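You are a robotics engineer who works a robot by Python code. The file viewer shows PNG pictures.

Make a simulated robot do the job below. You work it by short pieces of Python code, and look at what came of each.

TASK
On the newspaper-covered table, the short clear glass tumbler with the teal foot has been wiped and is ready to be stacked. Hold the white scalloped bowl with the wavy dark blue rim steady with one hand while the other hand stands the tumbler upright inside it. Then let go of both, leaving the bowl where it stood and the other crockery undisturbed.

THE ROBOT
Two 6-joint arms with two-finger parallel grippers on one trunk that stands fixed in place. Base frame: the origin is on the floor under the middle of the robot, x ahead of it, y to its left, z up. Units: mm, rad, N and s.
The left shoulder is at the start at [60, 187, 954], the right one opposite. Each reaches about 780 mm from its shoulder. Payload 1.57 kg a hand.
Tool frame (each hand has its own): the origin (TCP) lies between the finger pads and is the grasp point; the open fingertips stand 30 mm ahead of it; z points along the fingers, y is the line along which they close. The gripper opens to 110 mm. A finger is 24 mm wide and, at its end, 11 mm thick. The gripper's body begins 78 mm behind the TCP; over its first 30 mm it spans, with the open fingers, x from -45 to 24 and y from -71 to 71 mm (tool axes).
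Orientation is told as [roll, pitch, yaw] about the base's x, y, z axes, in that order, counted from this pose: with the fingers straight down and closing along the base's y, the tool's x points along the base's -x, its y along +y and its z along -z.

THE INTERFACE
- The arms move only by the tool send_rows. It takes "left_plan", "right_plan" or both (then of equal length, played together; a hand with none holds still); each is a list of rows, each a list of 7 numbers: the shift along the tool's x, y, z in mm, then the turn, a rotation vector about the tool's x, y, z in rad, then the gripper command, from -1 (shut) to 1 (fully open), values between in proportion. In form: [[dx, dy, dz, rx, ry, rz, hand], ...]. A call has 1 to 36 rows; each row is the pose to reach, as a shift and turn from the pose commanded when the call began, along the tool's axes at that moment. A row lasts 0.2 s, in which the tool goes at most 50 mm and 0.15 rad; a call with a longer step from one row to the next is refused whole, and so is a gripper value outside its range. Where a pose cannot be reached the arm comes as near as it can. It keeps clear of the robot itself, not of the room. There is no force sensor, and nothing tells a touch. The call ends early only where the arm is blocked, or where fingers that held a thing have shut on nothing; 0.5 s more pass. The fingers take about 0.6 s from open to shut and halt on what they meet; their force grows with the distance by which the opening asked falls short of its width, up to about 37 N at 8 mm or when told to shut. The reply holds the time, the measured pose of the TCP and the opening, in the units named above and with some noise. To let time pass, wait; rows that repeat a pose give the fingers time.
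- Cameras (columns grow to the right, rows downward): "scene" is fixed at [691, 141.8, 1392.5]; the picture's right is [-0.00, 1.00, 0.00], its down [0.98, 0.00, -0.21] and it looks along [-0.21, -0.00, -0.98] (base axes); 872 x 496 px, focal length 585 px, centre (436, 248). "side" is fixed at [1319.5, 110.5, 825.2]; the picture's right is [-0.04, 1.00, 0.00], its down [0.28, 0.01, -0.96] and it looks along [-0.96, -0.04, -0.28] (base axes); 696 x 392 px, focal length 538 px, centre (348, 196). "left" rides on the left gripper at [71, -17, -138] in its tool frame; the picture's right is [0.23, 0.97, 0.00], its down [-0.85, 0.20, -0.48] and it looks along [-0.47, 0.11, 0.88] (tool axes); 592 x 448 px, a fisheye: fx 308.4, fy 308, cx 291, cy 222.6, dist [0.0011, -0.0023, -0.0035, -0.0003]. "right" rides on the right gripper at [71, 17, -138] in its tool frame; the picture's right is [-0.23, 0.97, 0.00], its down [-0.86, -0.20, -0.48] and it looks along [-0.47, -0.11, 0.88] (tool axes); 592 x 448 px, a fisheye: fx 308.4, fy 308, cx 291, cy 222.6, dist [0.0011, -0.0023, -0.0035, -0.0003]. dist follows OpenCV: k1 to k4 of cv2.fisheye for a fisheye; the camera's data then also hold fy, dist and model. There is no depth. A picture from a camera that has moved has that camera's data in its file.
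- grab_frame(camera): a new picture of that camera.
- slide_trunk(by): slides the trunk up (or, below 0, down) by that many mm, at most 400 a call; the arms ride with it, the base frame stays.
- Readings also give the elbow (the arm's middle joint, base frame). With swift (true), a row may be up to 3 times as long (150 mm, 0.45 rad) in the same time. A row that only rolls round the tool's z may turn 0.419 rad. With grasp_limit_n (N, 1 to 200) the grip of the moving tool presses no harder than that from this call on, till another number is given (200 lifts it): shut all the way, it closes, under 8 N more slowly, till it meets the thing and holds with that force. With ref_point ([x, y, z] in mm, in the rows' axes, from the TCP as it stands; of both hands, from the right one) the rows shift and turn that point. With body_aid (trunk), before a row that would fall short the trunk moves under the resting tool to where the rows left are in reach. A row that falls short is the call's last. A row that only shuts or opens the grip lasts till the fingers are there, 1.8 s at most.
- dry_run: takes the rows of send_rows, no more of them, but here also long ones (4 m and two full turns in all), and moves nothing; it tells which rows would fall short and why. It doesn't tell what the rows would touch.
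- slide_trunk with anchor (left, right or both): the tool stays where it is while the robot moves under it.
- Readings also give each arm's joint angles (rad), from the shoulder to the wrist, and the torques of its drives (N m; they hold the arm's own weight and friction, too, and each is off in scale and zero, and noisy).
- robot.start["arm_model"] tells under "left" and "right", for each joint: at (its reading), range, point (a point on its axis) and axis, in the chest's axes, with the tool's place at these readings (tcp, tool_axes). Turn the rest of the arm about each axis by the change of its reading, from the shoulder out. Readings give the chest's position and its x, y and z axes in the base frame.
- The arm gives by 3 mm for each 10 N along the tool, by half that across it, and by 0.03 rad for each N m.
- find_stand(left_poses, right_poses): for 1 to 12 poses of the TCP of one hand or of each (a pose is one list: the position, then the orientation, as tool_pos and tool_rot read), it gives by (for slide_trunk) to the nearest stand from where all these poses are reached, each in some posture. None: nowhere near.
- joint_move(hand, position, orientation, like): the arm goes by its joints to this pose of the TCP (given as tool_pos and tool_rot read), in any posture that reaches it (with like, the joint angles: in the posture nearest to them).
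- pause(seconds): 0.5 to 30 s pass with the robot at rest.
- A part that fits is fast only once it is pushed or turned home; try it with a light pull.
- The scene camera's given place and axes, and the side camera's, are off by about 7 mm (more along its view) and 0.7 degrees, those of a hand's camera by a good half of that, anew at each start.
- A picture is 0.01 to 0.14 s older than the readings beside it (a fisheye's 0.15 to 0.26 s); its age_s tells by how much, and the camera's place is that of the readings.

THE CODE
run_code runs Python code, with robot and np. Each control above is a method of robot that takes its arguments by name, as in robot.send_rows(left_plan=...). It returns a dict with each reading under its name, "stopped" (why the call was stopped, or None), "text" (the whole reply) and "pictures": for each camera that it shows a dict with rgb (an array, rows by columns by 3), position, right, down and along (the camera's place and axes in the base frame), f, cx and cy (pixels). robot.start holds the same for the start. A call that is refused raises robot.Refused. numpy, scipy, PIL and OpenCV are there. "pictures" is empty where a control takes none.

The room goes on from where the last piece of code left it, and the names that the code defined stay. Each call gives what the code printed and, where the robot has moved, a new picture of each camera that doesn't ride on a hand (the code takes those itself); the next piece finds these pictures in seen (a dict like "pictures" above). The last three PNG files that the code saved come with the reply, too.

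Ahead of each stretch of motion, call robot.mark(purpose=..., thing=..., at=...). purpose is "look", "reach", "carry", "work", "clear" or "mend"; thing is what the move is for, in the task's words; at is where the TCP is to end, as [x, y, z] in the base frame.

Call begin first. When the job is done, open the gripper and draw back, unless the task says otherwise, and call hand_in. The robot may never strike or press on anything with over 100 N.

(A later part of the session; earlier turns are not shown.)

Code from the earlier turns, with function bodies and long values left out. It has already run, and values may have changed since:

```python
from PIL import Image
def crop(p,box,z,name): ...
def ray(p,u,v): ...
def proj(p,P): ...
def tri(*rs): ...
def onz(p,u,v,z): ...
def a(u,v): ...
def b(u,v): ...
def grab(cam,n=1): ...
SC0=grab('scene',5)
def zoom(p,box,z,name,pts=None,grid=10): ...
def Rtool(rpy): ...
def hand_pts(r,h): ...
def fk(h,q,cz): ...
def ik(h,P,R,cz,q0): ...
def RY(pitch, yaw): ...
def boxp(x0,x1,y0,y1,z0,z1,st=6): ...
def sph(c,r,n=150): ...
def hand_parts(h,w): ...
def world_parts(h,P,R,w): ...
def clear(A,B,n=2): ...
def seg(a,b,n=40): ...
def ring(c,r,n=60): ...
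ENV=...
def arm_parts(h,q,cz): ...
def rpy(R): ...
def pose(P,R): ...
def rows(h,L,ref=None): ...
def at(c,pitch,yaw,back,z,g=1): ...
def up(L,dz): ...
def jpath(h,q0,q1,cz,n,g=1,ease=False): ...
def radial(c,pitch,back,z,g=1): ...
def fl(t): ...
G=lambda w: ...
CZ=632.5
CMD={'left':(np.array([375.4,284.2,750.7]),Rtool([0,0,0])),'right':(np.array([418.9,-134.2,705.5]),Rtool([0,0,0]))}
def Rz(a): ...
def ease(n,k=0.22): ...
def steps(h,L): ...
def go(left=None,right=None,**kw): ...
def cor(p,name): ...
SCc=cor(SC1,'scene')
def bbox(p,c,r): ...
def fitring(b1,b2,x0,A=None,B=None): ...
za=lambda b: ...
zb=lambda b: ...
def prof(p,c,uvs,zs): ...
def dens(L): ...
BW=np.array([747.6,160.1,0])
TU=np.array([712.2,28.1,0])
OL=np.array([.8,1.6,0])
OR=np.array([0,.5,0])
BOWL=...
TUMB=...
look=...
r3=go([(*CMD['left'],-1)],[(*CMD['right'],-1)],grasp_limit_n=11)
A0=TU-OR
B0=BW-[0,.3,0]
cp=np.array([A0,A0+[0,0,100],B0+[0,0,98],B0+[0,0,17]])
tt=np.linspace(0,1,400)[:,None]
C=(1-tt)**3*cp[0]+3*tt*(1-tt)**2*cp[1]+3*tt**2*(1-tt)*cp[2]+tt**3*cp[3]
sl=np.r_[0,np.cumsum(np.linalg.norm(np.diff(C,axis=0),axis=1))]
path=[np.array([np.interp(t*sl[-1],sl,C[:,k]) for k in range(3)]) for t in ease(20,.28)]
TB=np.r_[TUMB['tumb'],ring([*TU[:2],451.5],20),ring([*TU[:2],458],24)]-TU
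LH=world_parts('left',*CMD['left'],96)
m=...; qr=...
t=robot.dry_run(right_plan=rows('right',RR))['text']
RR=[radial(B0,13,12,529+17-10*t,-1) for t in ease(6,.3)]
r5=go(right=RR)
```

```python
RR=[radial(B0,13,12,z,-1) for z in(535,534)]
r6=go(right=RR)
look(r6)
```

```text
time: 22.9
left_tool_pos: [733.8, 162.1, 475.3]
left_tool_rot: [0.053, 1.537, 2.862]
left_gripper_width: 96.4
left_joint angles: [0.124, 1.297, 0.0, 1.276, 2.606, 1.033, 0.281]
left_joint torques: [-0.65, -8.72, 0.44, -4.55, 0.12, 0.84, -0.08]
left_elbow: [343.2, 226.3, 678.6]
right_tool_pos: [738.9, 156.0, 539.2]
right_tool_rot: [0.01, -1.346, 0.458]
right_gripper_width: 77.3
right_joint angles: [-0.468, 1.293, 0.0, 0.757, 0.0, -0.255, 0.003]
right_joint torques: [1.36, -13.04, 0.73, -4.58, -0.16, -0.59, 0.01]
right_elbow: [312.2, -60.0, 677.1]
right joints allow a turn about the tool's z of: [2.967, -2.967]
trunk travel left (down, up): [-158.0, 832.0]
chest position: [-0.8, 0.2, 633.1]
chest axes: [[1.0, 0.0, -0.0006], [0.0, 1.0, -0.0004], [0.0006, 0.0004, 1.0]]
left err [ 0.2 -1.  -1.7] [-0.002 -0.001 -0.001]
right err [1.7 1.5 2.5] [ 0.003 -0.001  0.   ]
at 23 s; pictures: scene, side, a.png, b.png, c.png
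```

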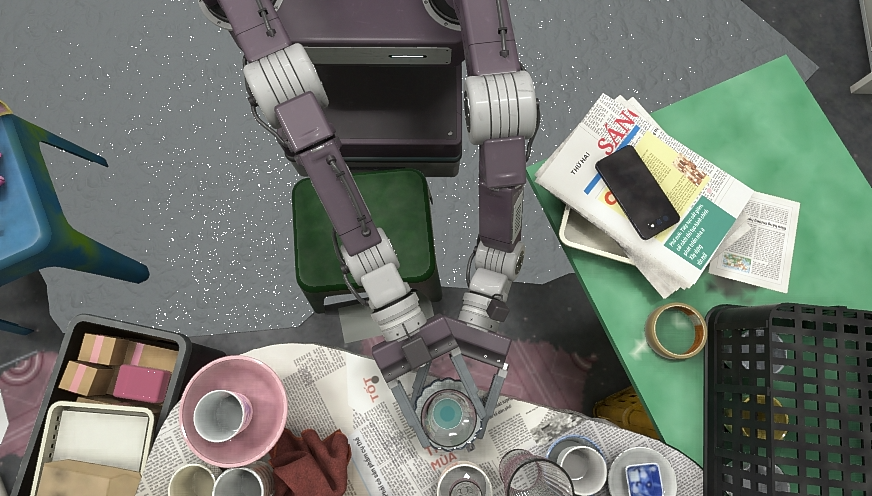

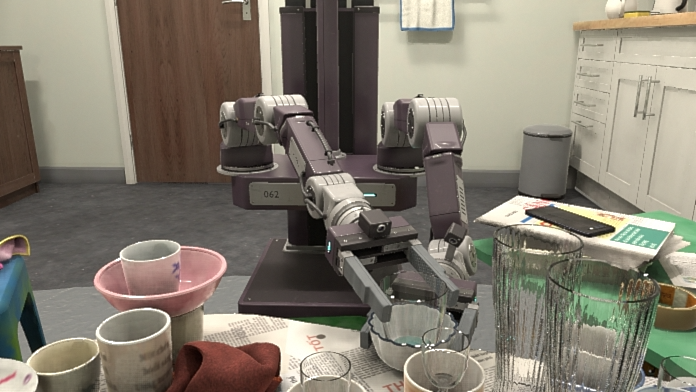

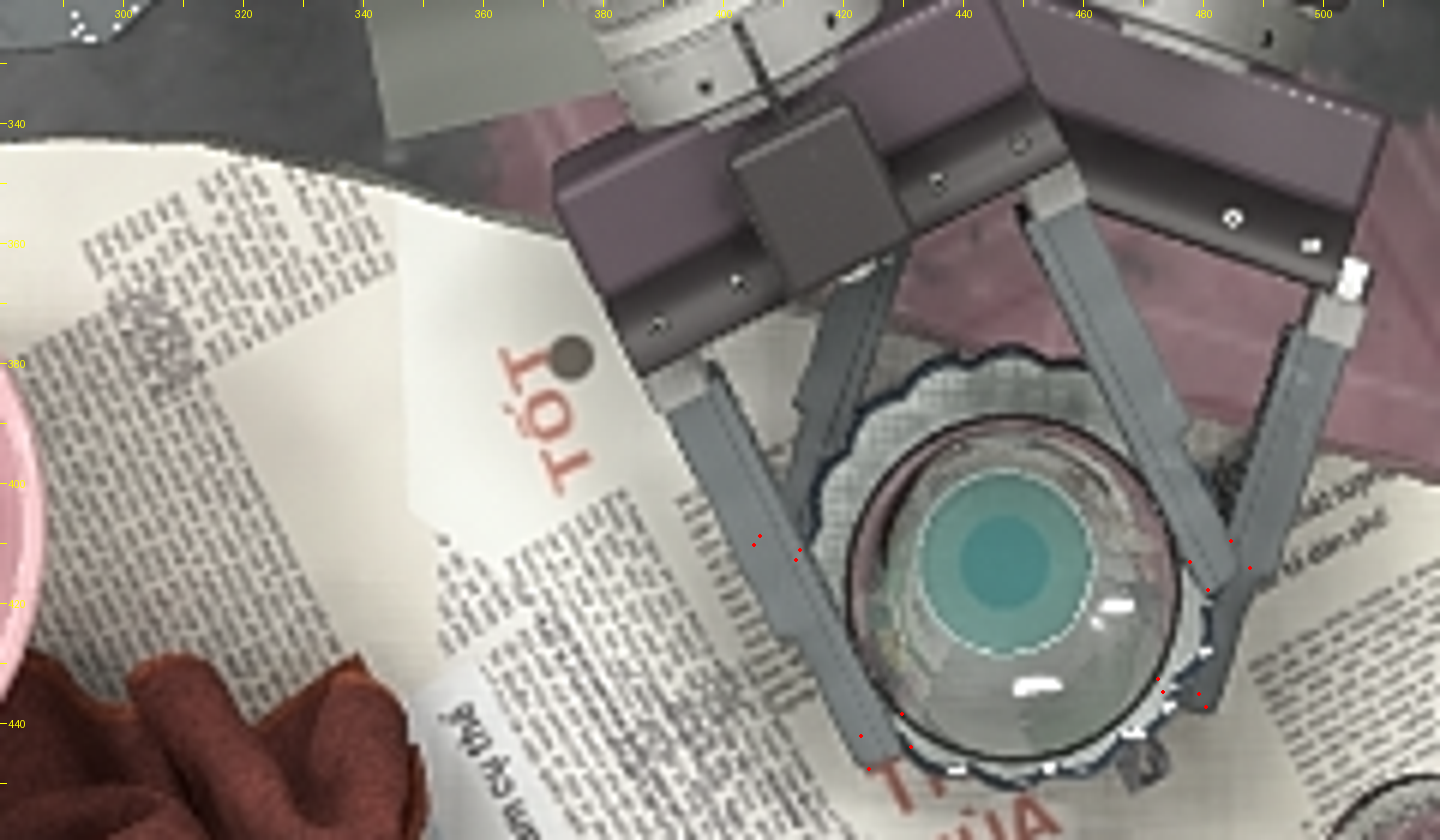

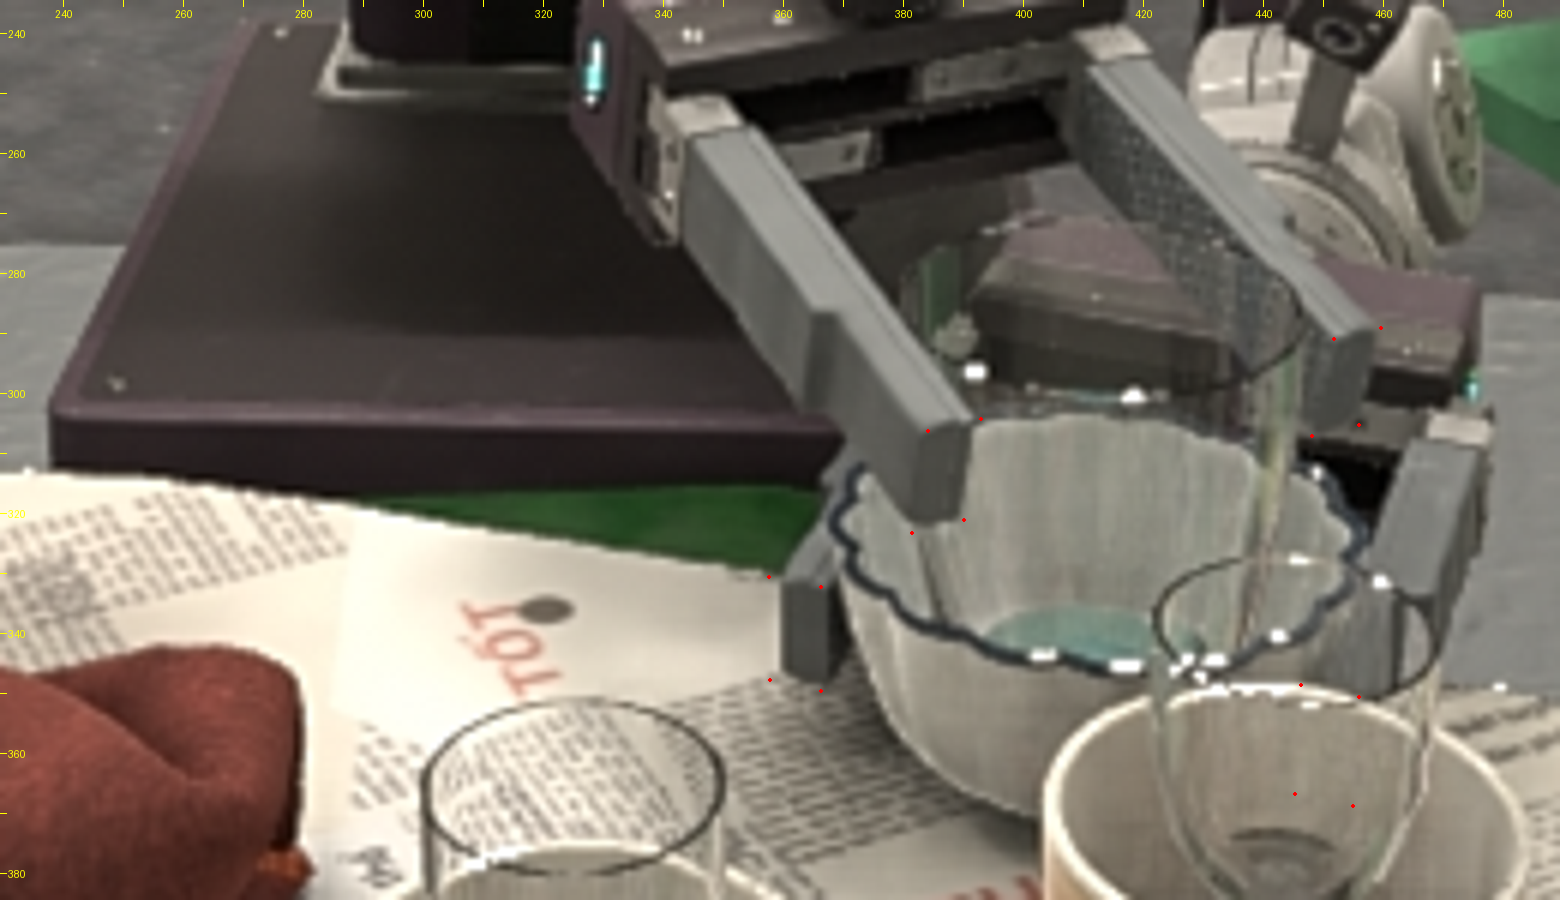

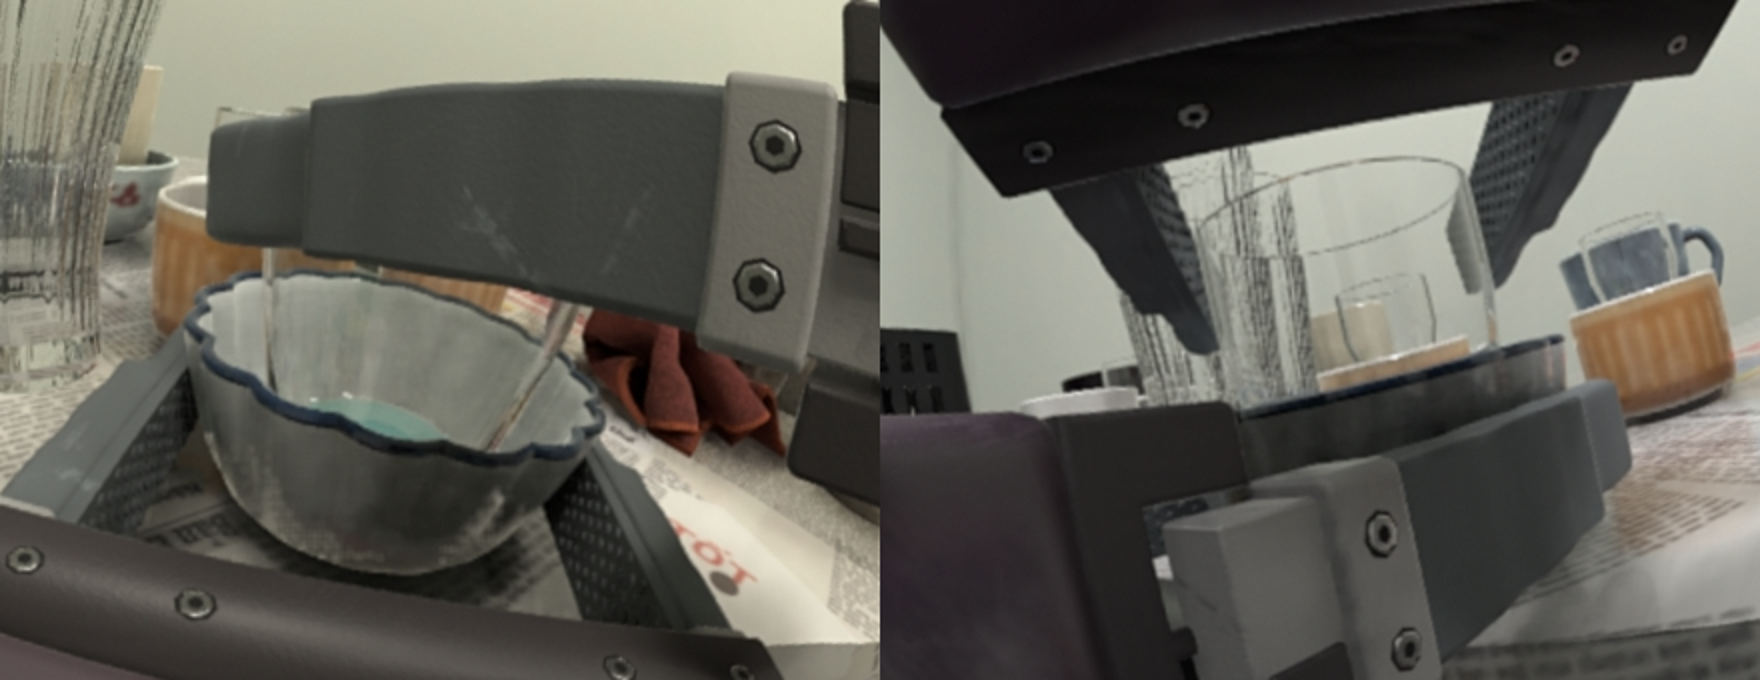

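```python
TN={'tumb':TB+BW+[0,0,6]}
RR=[radial(B0,13+7*t*t,12+128*t,534+12*t,G(104)) for t in ease(11,.3)]
m=99;qr=np.array(r6['right_joint angles'])
for rr in [(*CMD['right'],0)]+RR:
    qr,e=ik('right',rr[0],rr[1],CZ,qr)
    B=world_parts('right',rr[0],rr[1],104);c1=clear(B,{**LH,**ENV,**BOWL},1);c2=clear(B,TN,1);m=min(m,c1[0][0],c2[0][0]);print(rr[0].round(),qr[5].round(2),c1,c2)
RR=[(*CMD['right'],G(104))]+RR
t=robot.dry_run(right_plan=rows('right',RR))['text'];print(t,m)
if t.startswith('every') and m>=10:
    robot.mark(purpose='clear',thing='glass tumbler with the teal foot',at=[float(x) for x in RR[-1][0].round()])
    r7=go(right=RR[:1])
    if r7['right_gripper_width']>98:
        r7=go(right=RR[1:])
    look(r7)
```

```text
[737. 155. 537.] -0.25 [(17, 'f+', 'bowl')] [(12, 'f+', 'tumb')]
[735. 153. 538.] -0.27 [(18, 'f+', 'bowl')] [(12, 'f+', 'tumb')]
[728. 150. 540.] -0.32 [(20, 'f+', 'bowl')] [(12, 'f+', 'tumb')]
[717. 145. 544.] -0.38 [(25, 'f+', 'bowl')] [(12, 'f+', 'tumb')]
[703. 137. 550.] -0.43 [(30, 'f+', 'bowl')] [(16, 'f+', 'tumb')]
[689. 130. 556.] -0.47 [(35, 'f+', 'cam')] [(24, 'f+', 'tumb')]
[675. 123. 563.] -0.49 [(35, 'f+', 'cam')] [(35, 'f+', 'tumb')]
[661. 116. 571.] -0.49 [(35, 'f+', 'cam')] [(48, 'f+', 'tumb')]
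[648. 109. 580.] -0.48 [(36, 'f+', 'cam')] [(62, 'f+', 'tumb')]
[638. 104. 587.] -0.46 [(36, 'f+', 'cam')] [(74, 'f+', 'tumb')]
[632. 101. 592.] -0.44 [(36, 'f+', 'cam')] [(81, 'f+', 'tumb')]
[630. 101. 594.] -0.43 [(37, 'f+', 'cam')] [(83, 'f+', 'tumb')]
every row is in reach 12
time: 23.8
left_tool_pos: [733.8, 162.1, 475.3]
left_tool_rot: [0.036, 1.536, 2.847]
left_gripper_width: 96.4
left_joint angles: [0.124, 1.295, 0.0, 1.278, 2.606, 1.035, 0.279]
left_joint torques: [-0.52, -8.87, 0.34, -4.33, 0.15, 0.81, -0.09]
left_elbow: [343.2, 226.3, 678.6]
right_tool_pos: [739.1, 154.5, 536.2]
right_tool_rot: [0.012, -1.346, 0.456]
right_gripper_width: 104.1
right_joint angles: [-0.466, 1.295, 0.0, 0.761, -0.005, -0.26, 0.007]
right_joint torques: [-0.02, -16.02, 0.82, -5.95, -0.17, -1.25, 0.01]
right_elbow: [315.3, -61.4, 679.9]
right joints allow a turn about the tool's z of: [2.967, -2.967]
trunk travel left (down, up): [-158.0, 832.0]
chest position: [-0.5, 0.2, 633.0]
chest axes: [[1.0, 0.0, -0.001], [0.0, 1.0, -0.0004], [0.001, 0.0004, 1.0]]
left err [ 0.2 -1.  -1.7] [-0.001  0.     0.001]
right err [ 1.9 -0.  -0.5] [ 0.003 -0.001  0.   ]
time: 26.2
left_tool_pos: [733.9, 162.1, 475.2]
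left_tool_rot: [0.023, 1.537, 2.833]
left_gripper_width: 96.3
left_joint angles: [0.124, 1.297, 0.0, 1.276, 2.606, 1.033, 0.279]
left_joint torques: [-0.53, -9.13, 0.48, -4.17, 0.14, 0.91, -0.1]
left_elbow: [343.2, 226.3, 678.6]
right_tool_pos: [630.4, 99.7, 594.1]
right_tool_rot: [0.004, -1.222, 0.464]
right_gripper_width: 104.1
right_joint angles: [-0.468, 0.695, 0.0, 1.662, 0.0, -0.436, 0.002]
right_joint torques: [0.09, -12.38, 0.7, -5.7, -0.28, -1.11, 0.1]
right_elbow: [244.5, -92.4, 831.4]
right joints allow a turn about the tool's z of: [2.967, -2.967]
trunk travel left (down, up): [-158.0, 832.0]
chest position: [-0.6, 0.1, 633.0]
chest axes: [[1.0, 0.0, -0.0008], [0.0, 1.0, -0.0003], [0.0008, 0.0003, 1.0]]
left err [ 0.3 -1.  -1.8] [-0.001 -0.001  0.   ]
right err [ 0.2 -0.8  0.2] [0.001 0.    0.   ]
at 26 s; pictures: scene, side, a.png, b.png, c.png
```

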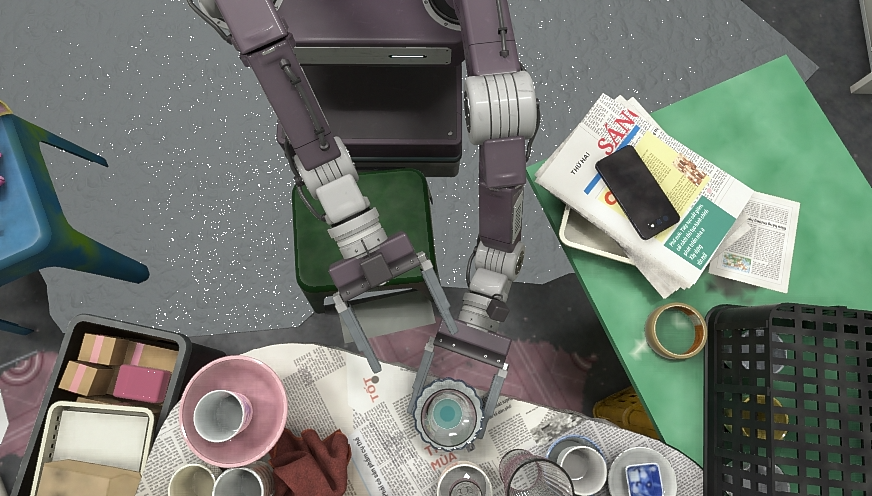

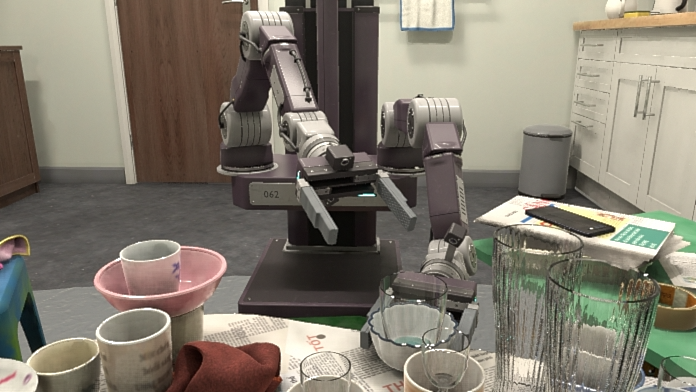

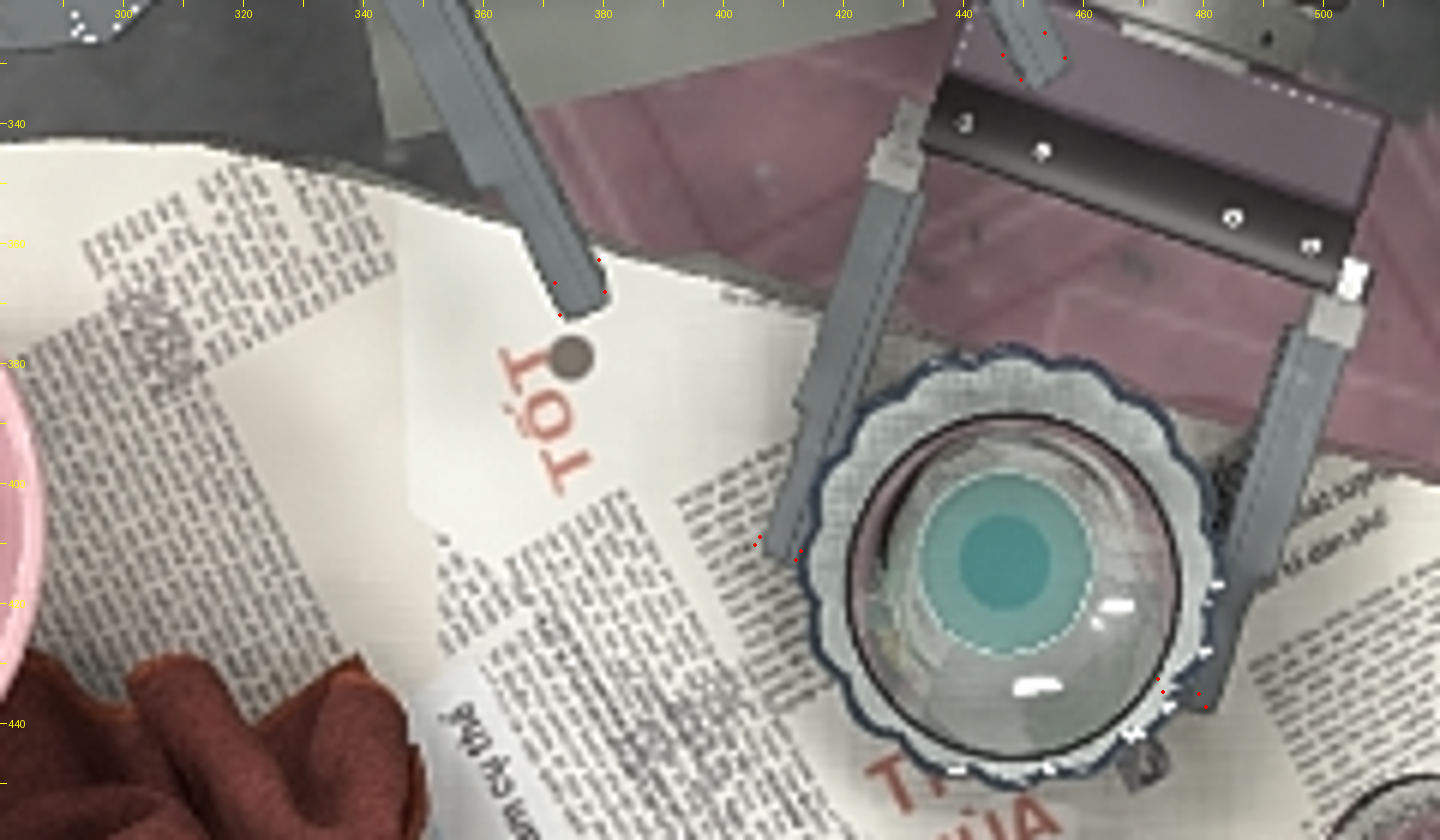

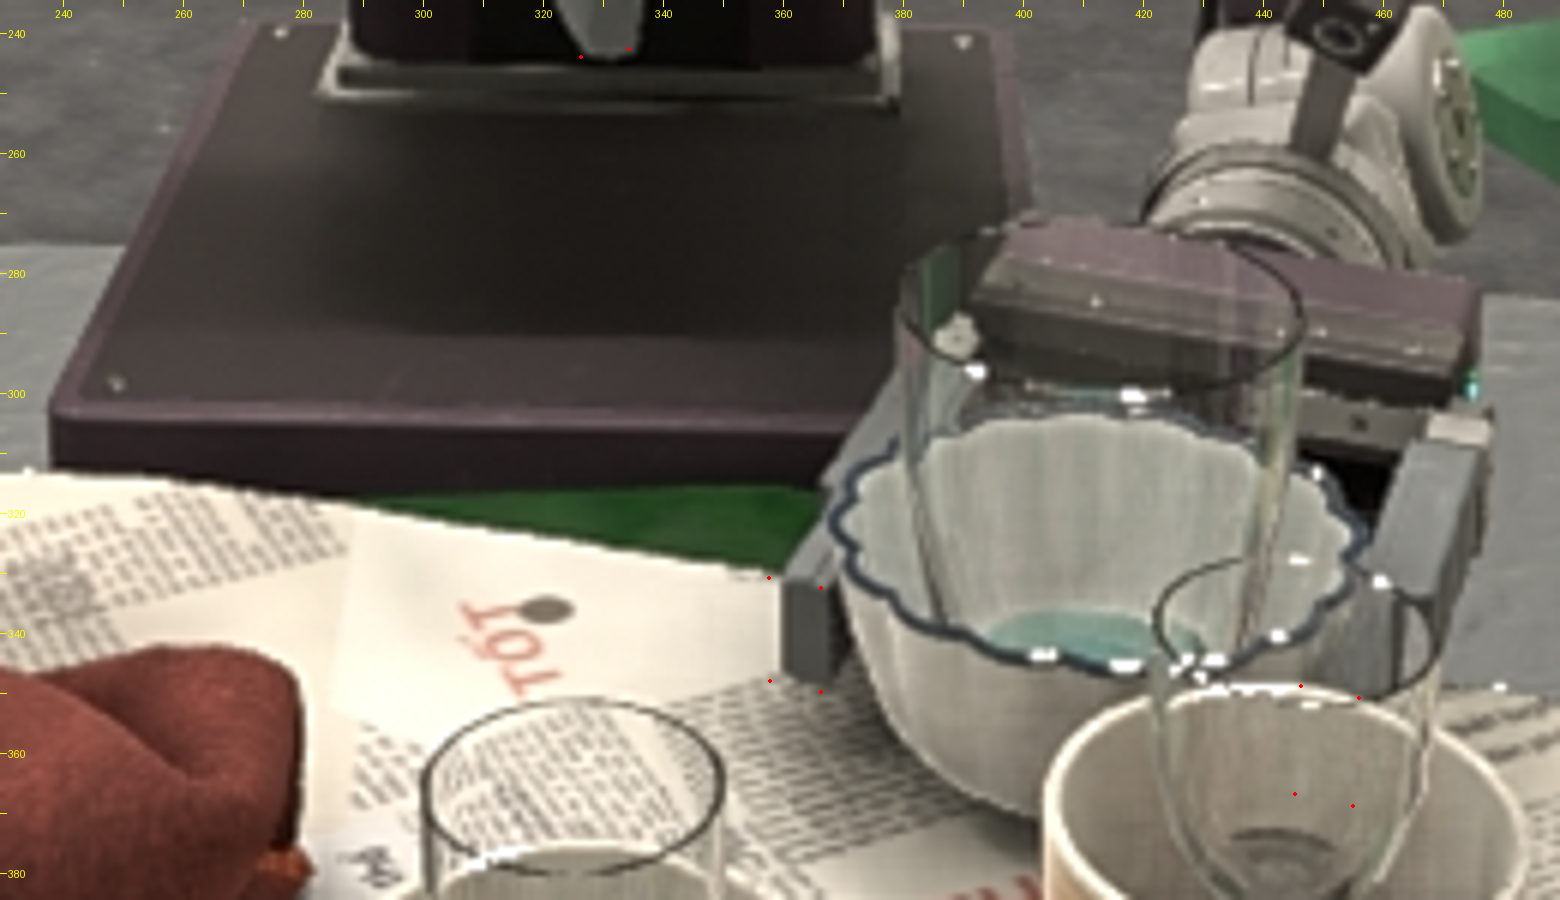

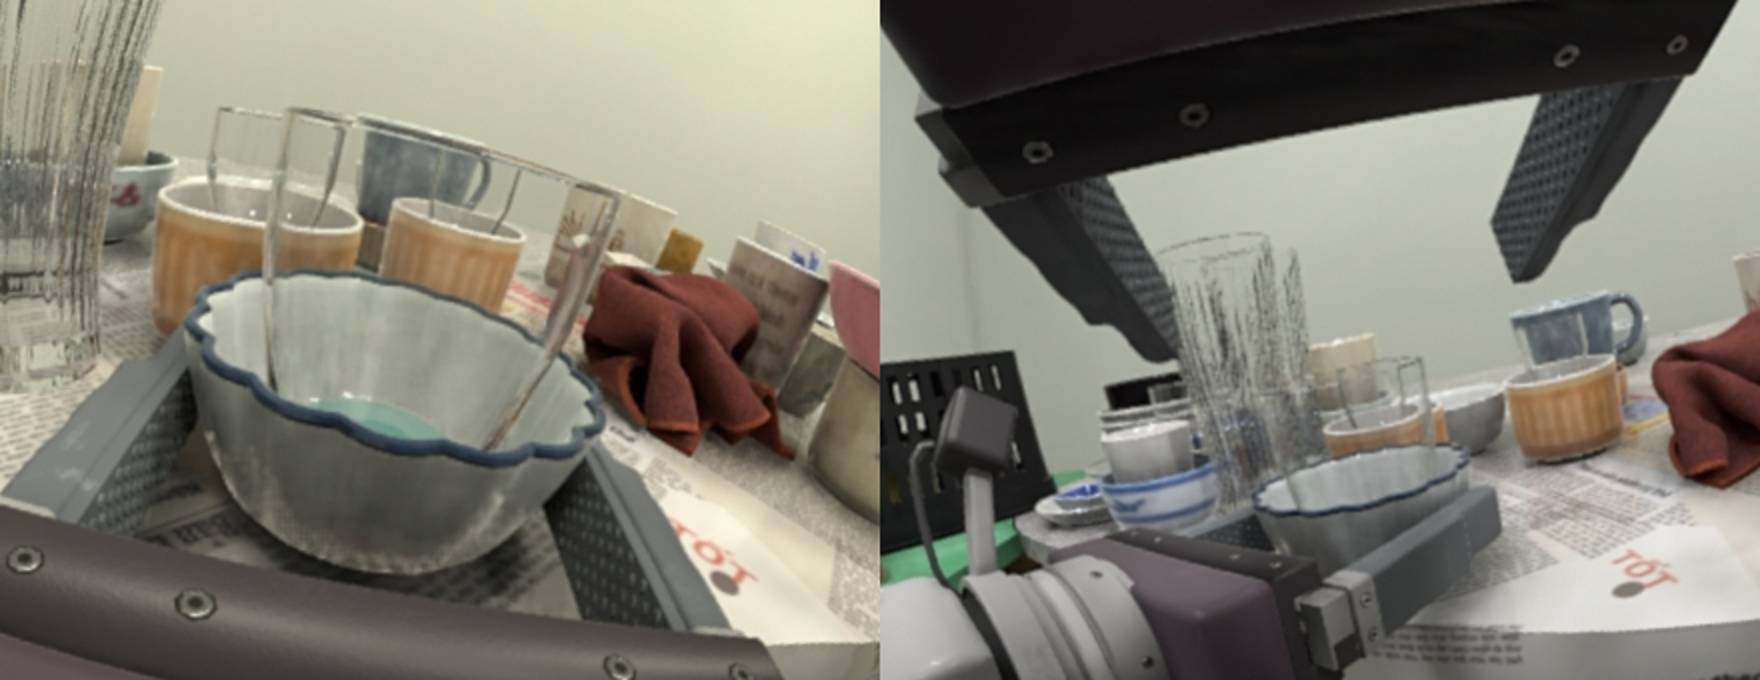

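```python
RH=world_parts('right',*CMD['right'],104)
RL=[]
for t in ease(12,.3):
    bk=14+120*t
    P,R,g=fl(at(BW-OL,2+15*t,-19+5*min(1,t*1.7),bk,0));u=max(0,(bk-45)/89);P[2]=477+38*u**1.4
    RL.append((P,R,1))
ql=np.array(r7['left_joint angles']);m=99;mb=99
for l in RL:
    ql,e=ik('left',l[0],l[1],CZ,ql)
    A={**world_parts('left',l[0]+OL,l[1],110),**arm_parts('left',ql,CZ)}
    c1,c2,c3=clear(A,BOWL,1),clear(A,ENV,3),clear(A,RH,1);m=min(m,c2[0][0],c3[0][0]);mb=min(mb,c1[0][0])
    print(l[0].round(),ql[4:].round(2),c1,c2,c3)
t=robot.dry_run(left_plan=rows('left',RL))['text'];print(t,m,mb)
if t.startswith('every') and m>=12 and mb>=4:
    robot.mark(purpose='clear',thing='white scalloped bowl',at=[float(x) for x in RL[-1][0].round()])
    r8=go(left=[(*CMD['left'],1)])
    if r8['left_gripper_width']>108:
        r8=go(left=RL)
    look(r8)
```

```text
[732. 164. 477.] [2.61 1.03 0.27] [(5, 'f+', 'bowl')] [(13, 'f+', 'edge'), (13, 'f-', 'edge'), (31, 'f-', 'tall')] [(39, 'cam', 'f+')]
[726. 165. 477.] [2.62 1.04 0.26] [(5, 'f+', 'bowl')] [(13, 'f+', 'edge'), (14, 'f-', 'edge'), (34, 'f-', 'tall')] [(41, 'cam', 'f+')]
[717. 168. 477.] [2.63 1.05 0.24] [(5, 'f+', 'bowl')] [(13, 'f+', 'edge'), (14, 'f-', 'edge'), (39, 'f-', 'tall')] [(45, 'cam', 'f+')]
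[703. 172. 477.] [2.65 1.06 0.21] [(7, 'f+', 'bowl')] [(12, 'f+', 'edge'), (13, 'f-', 'edge'), (38, 'wrist', 'news')] [(50, 'cam', 'f+')]
[690. 175. 480.] [2.68 1.06 0.18] [(12, 'f+', 'bowl')] [(14, 'f+', 'edge'), (14, 'f-', 'edge'), (33, 'wrist', 'news')] [(55, 'cam', 'f+')]
[676. 177. 485.] [2.7  1.06 0.16] [(18, 'f+', 'bowl')] [(16, 'f+', 'edge'), (16, 'f-', 'edge'), (29, 'wrist', 'news')] [(55, 'body', 'f+')]
[663. 179. 491.] [2.71 1.05 0.15] [(26, 'f+', 'bowl')] [(22, 'f+', 'edge'), (23, 'f-', 'edge'), (27, 'wrist', 'news')] [(53, 'body', 'f+')]
[650. 183. 498.] [2.69 1.03 0.15] [(35, 'f+', 'bowl')] [(26, 'wrist', 'news'), (35, 'f+', 'edge'), (36, 'f-', 'edge')] [(50, 'body', 'f+')]
[638. 186. 505.] [2.68 1.   0.16] [(45, 'f+', 'bowl')] [(29, 'wrist', 'news'), (39, 'fore', 'news'), (49, 'f+', 'edge')] [(47, 'body', 'f+')]
[629. 188. 510.] [2.66 0.98 0.16] [(54, 'f+', 'bowl')] [(34, 'wrist', 'news'), (42, 'fore', 'news'), (59, 'f+', 'edge')] [(44, 'body', 'f+')]
[624. 189. 514.] [2.65 0.96 0.17] [(59, 'f+', 'bowl')] [(37, 'wrist', 'news'), (45, 'fore', 'news'), (64, 'cyl', 'news')] [(42, 'body', 'f+')]
[622. 190. 515.] [2.65 0.96 0.17] [(60, 'f+', 'bowl')] [(39, 'wrist', 'news'), (47, 'fore', 'news'), (64, 'cyl', 'news')] [(42, 'body', 'f+')]
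every row is in reach 12 5
time: 26.8
left_tool_pos: [734.3, 161.9, 475.0]
left_tool_rot: [0.051, 1.534, 2.863]
left_gripper_width: 109.7
left_joint angles: [0.122, 1.297, 0.0, 1.274, 2.604, 1.031, 0.281]
left_joint torques: [-0.19, -10.0, 0.41, -5.5, 0.29, 1.32, -0.01]
left_elbow: [343.2, 226.3, 678.6]
right_tool_pos: [630.7, 99.9, 594.1]
right_tool_rot: [0.004, -1.222, 0.464]
right_gripper_width: 104.1
right_joint angles: [-0.468, 0.695, 0.0, 1.66, 0.0, -0.436, 0.002]
right_joint torques: [-0.16, -12.61, 0.7, -5.51, -0.16, -1.22, 0.02]
right_elbow: [246.9, -94.9, 827.4]
left joints allow a turn about the tool's z of: [3.142, -2.618]
trunk travel left (down, up): [-158.0, 832.0]
chest position: [-0.5, 0.2, 633.0]
chest axes: [[1.0, 0.0, -0.0011], [0.0, 1.0, -0.0004], [0.0011, 0.0004, 1.0]]
left err [ 0.7 -1.2 -2. ] [-0.001  0.002  0.002]
right err [ 0.5 -0.6  0.2] [0.001 0.    0.   ]
time: 29.5
left_tool_pos: [623.1, 190.0, 513.8]
left_tool_rot: [0.011, 1.275, 2.911]
left_gripper_width: 109.7
left_joint angles: [0.169, 0.791, 0.0, 2.012, 2.66, 0.97, 0.164]
left_joint torques: [-0.12, -7.83, 0.51, -4.46, 0.07, 1.19, -0.01]
left_elbow: [282.8, 224.9, 809.8]
right_tool_pos: [630.6, 99.9, 594.2]
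right_tool_rot: [0.002, -1.222, 0.466]
right_gripper_width: 104.1
right_joint angles: [-0.468, 0.695, 0.0, 1.66, 0.0, -0.436, 0.002]
right_joint torques: [-0.04, -12.68, 0.68, -5.49, -0.16, -1.15, 0.03]
right_elbow: [246.9, -94.9, 827.4]
left joints allow a turn about the tool's z of: [3.142, -2.793]
trunk travel left (down, up): [-158.0, 832.0]
chest position: [-0.7, 0.1, 633.0]
chest axes: [[1.0, 0.0, -0.0008], [0.0, 1.0, -0.0004], [0.0008, 0.0004, 1.0]]
left err [ 0.6  0.5 -1.2] [-0.003 -0.     0.003]
right err [ 0.4 -0.6  0.3] [0.001 0.    0.   ]
at 30 s; pictures: scene, side, a.png, b.png, c.png
```

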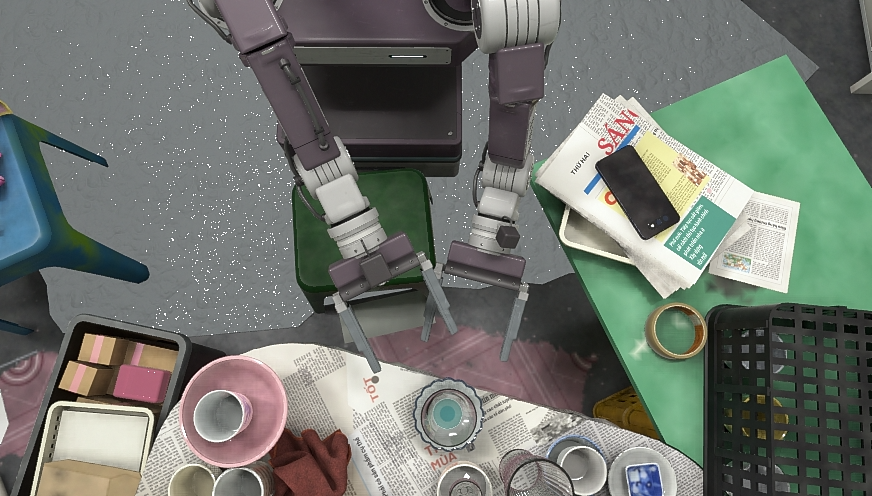

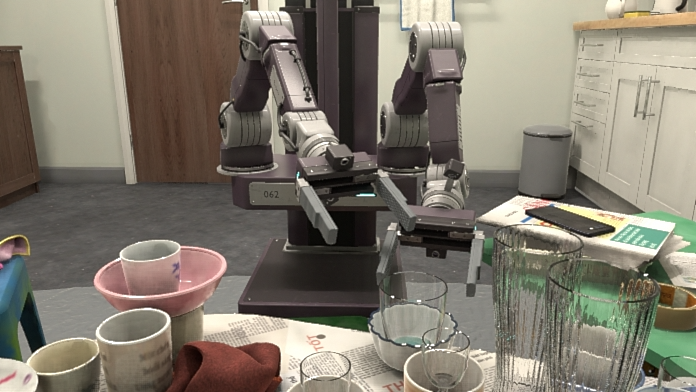

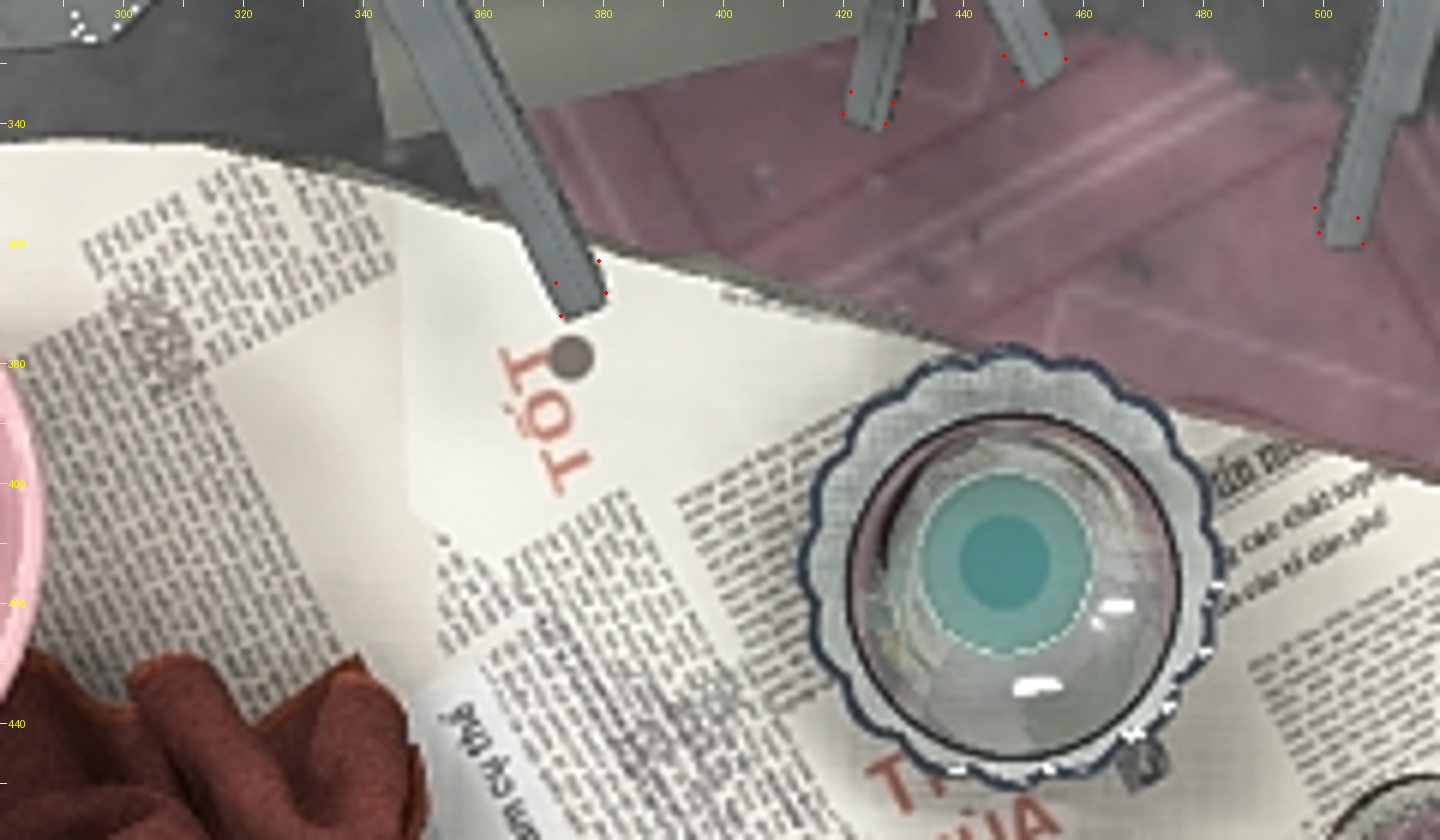

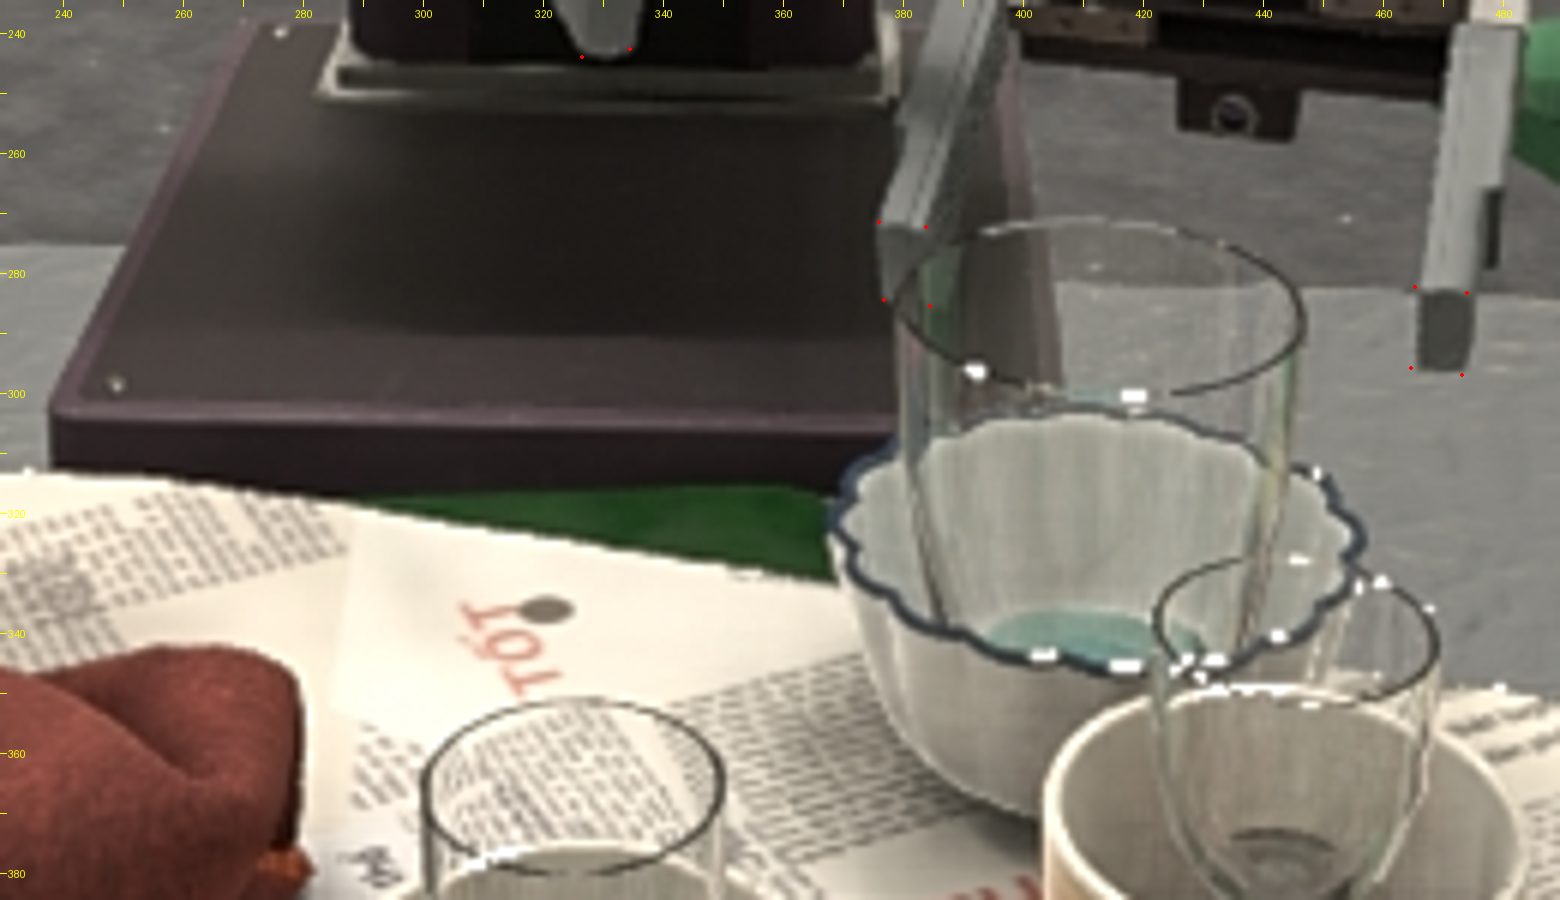

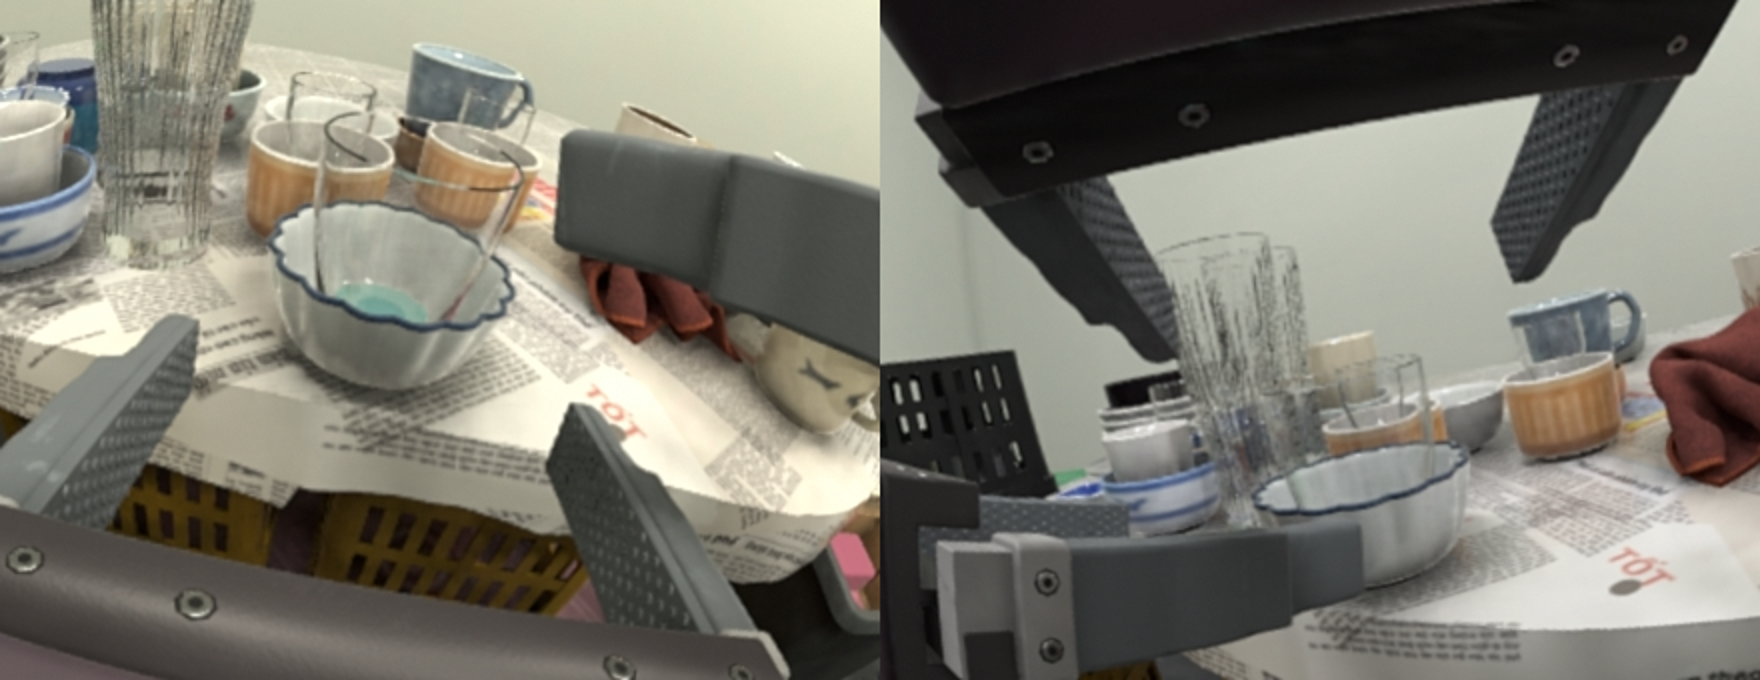

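```python
print('bowl',fitring(za([798,344,1223,791]),zb([827,401,1367,675]),[748,160,500,52]))
print('tumb rim',fitring(za([845,412,1182,762]),zb([894,217,1308,398]),[748,160,548,39]))
print('teal',onz(SCc,280+1005/6-.5,320+563/6-.5,467).round(1))
Image.fromarray(np.vstack([((SC0['rgb'].astype(int)+SCp['rgb'])//2).astype(np.uint8),np.clip(3*abs(SC0['rgb'].astype(int)-SCp['rgb']),0,255).astype(np.uint8)])).save('d.png')
```

```text
bowl (array([747.1, 160.3, 501.1,  52.6]), array([-0.1,  0.1,  0.7, -0.1, -0.1,  0.1, -0.4, -0.1]))
tumb rim (array([748.5, 159.7, 550.5,  39.2]), array([-0. , -0.2,  0.4,  0.2,  0.2,  0.1, -0.5, -0. ]))
teal [748.8 159.  467. ]
at 30 s; pictures: d.png
```

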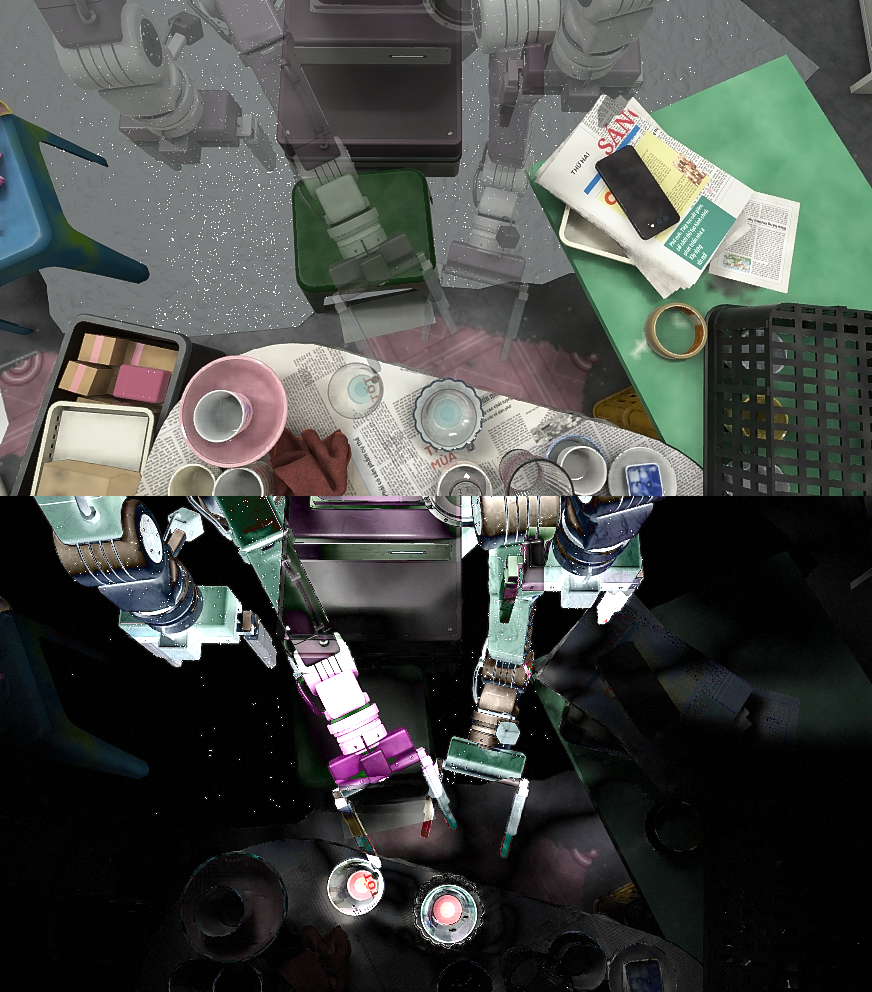

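Request:
hand_in()

```text
Handed in.
```

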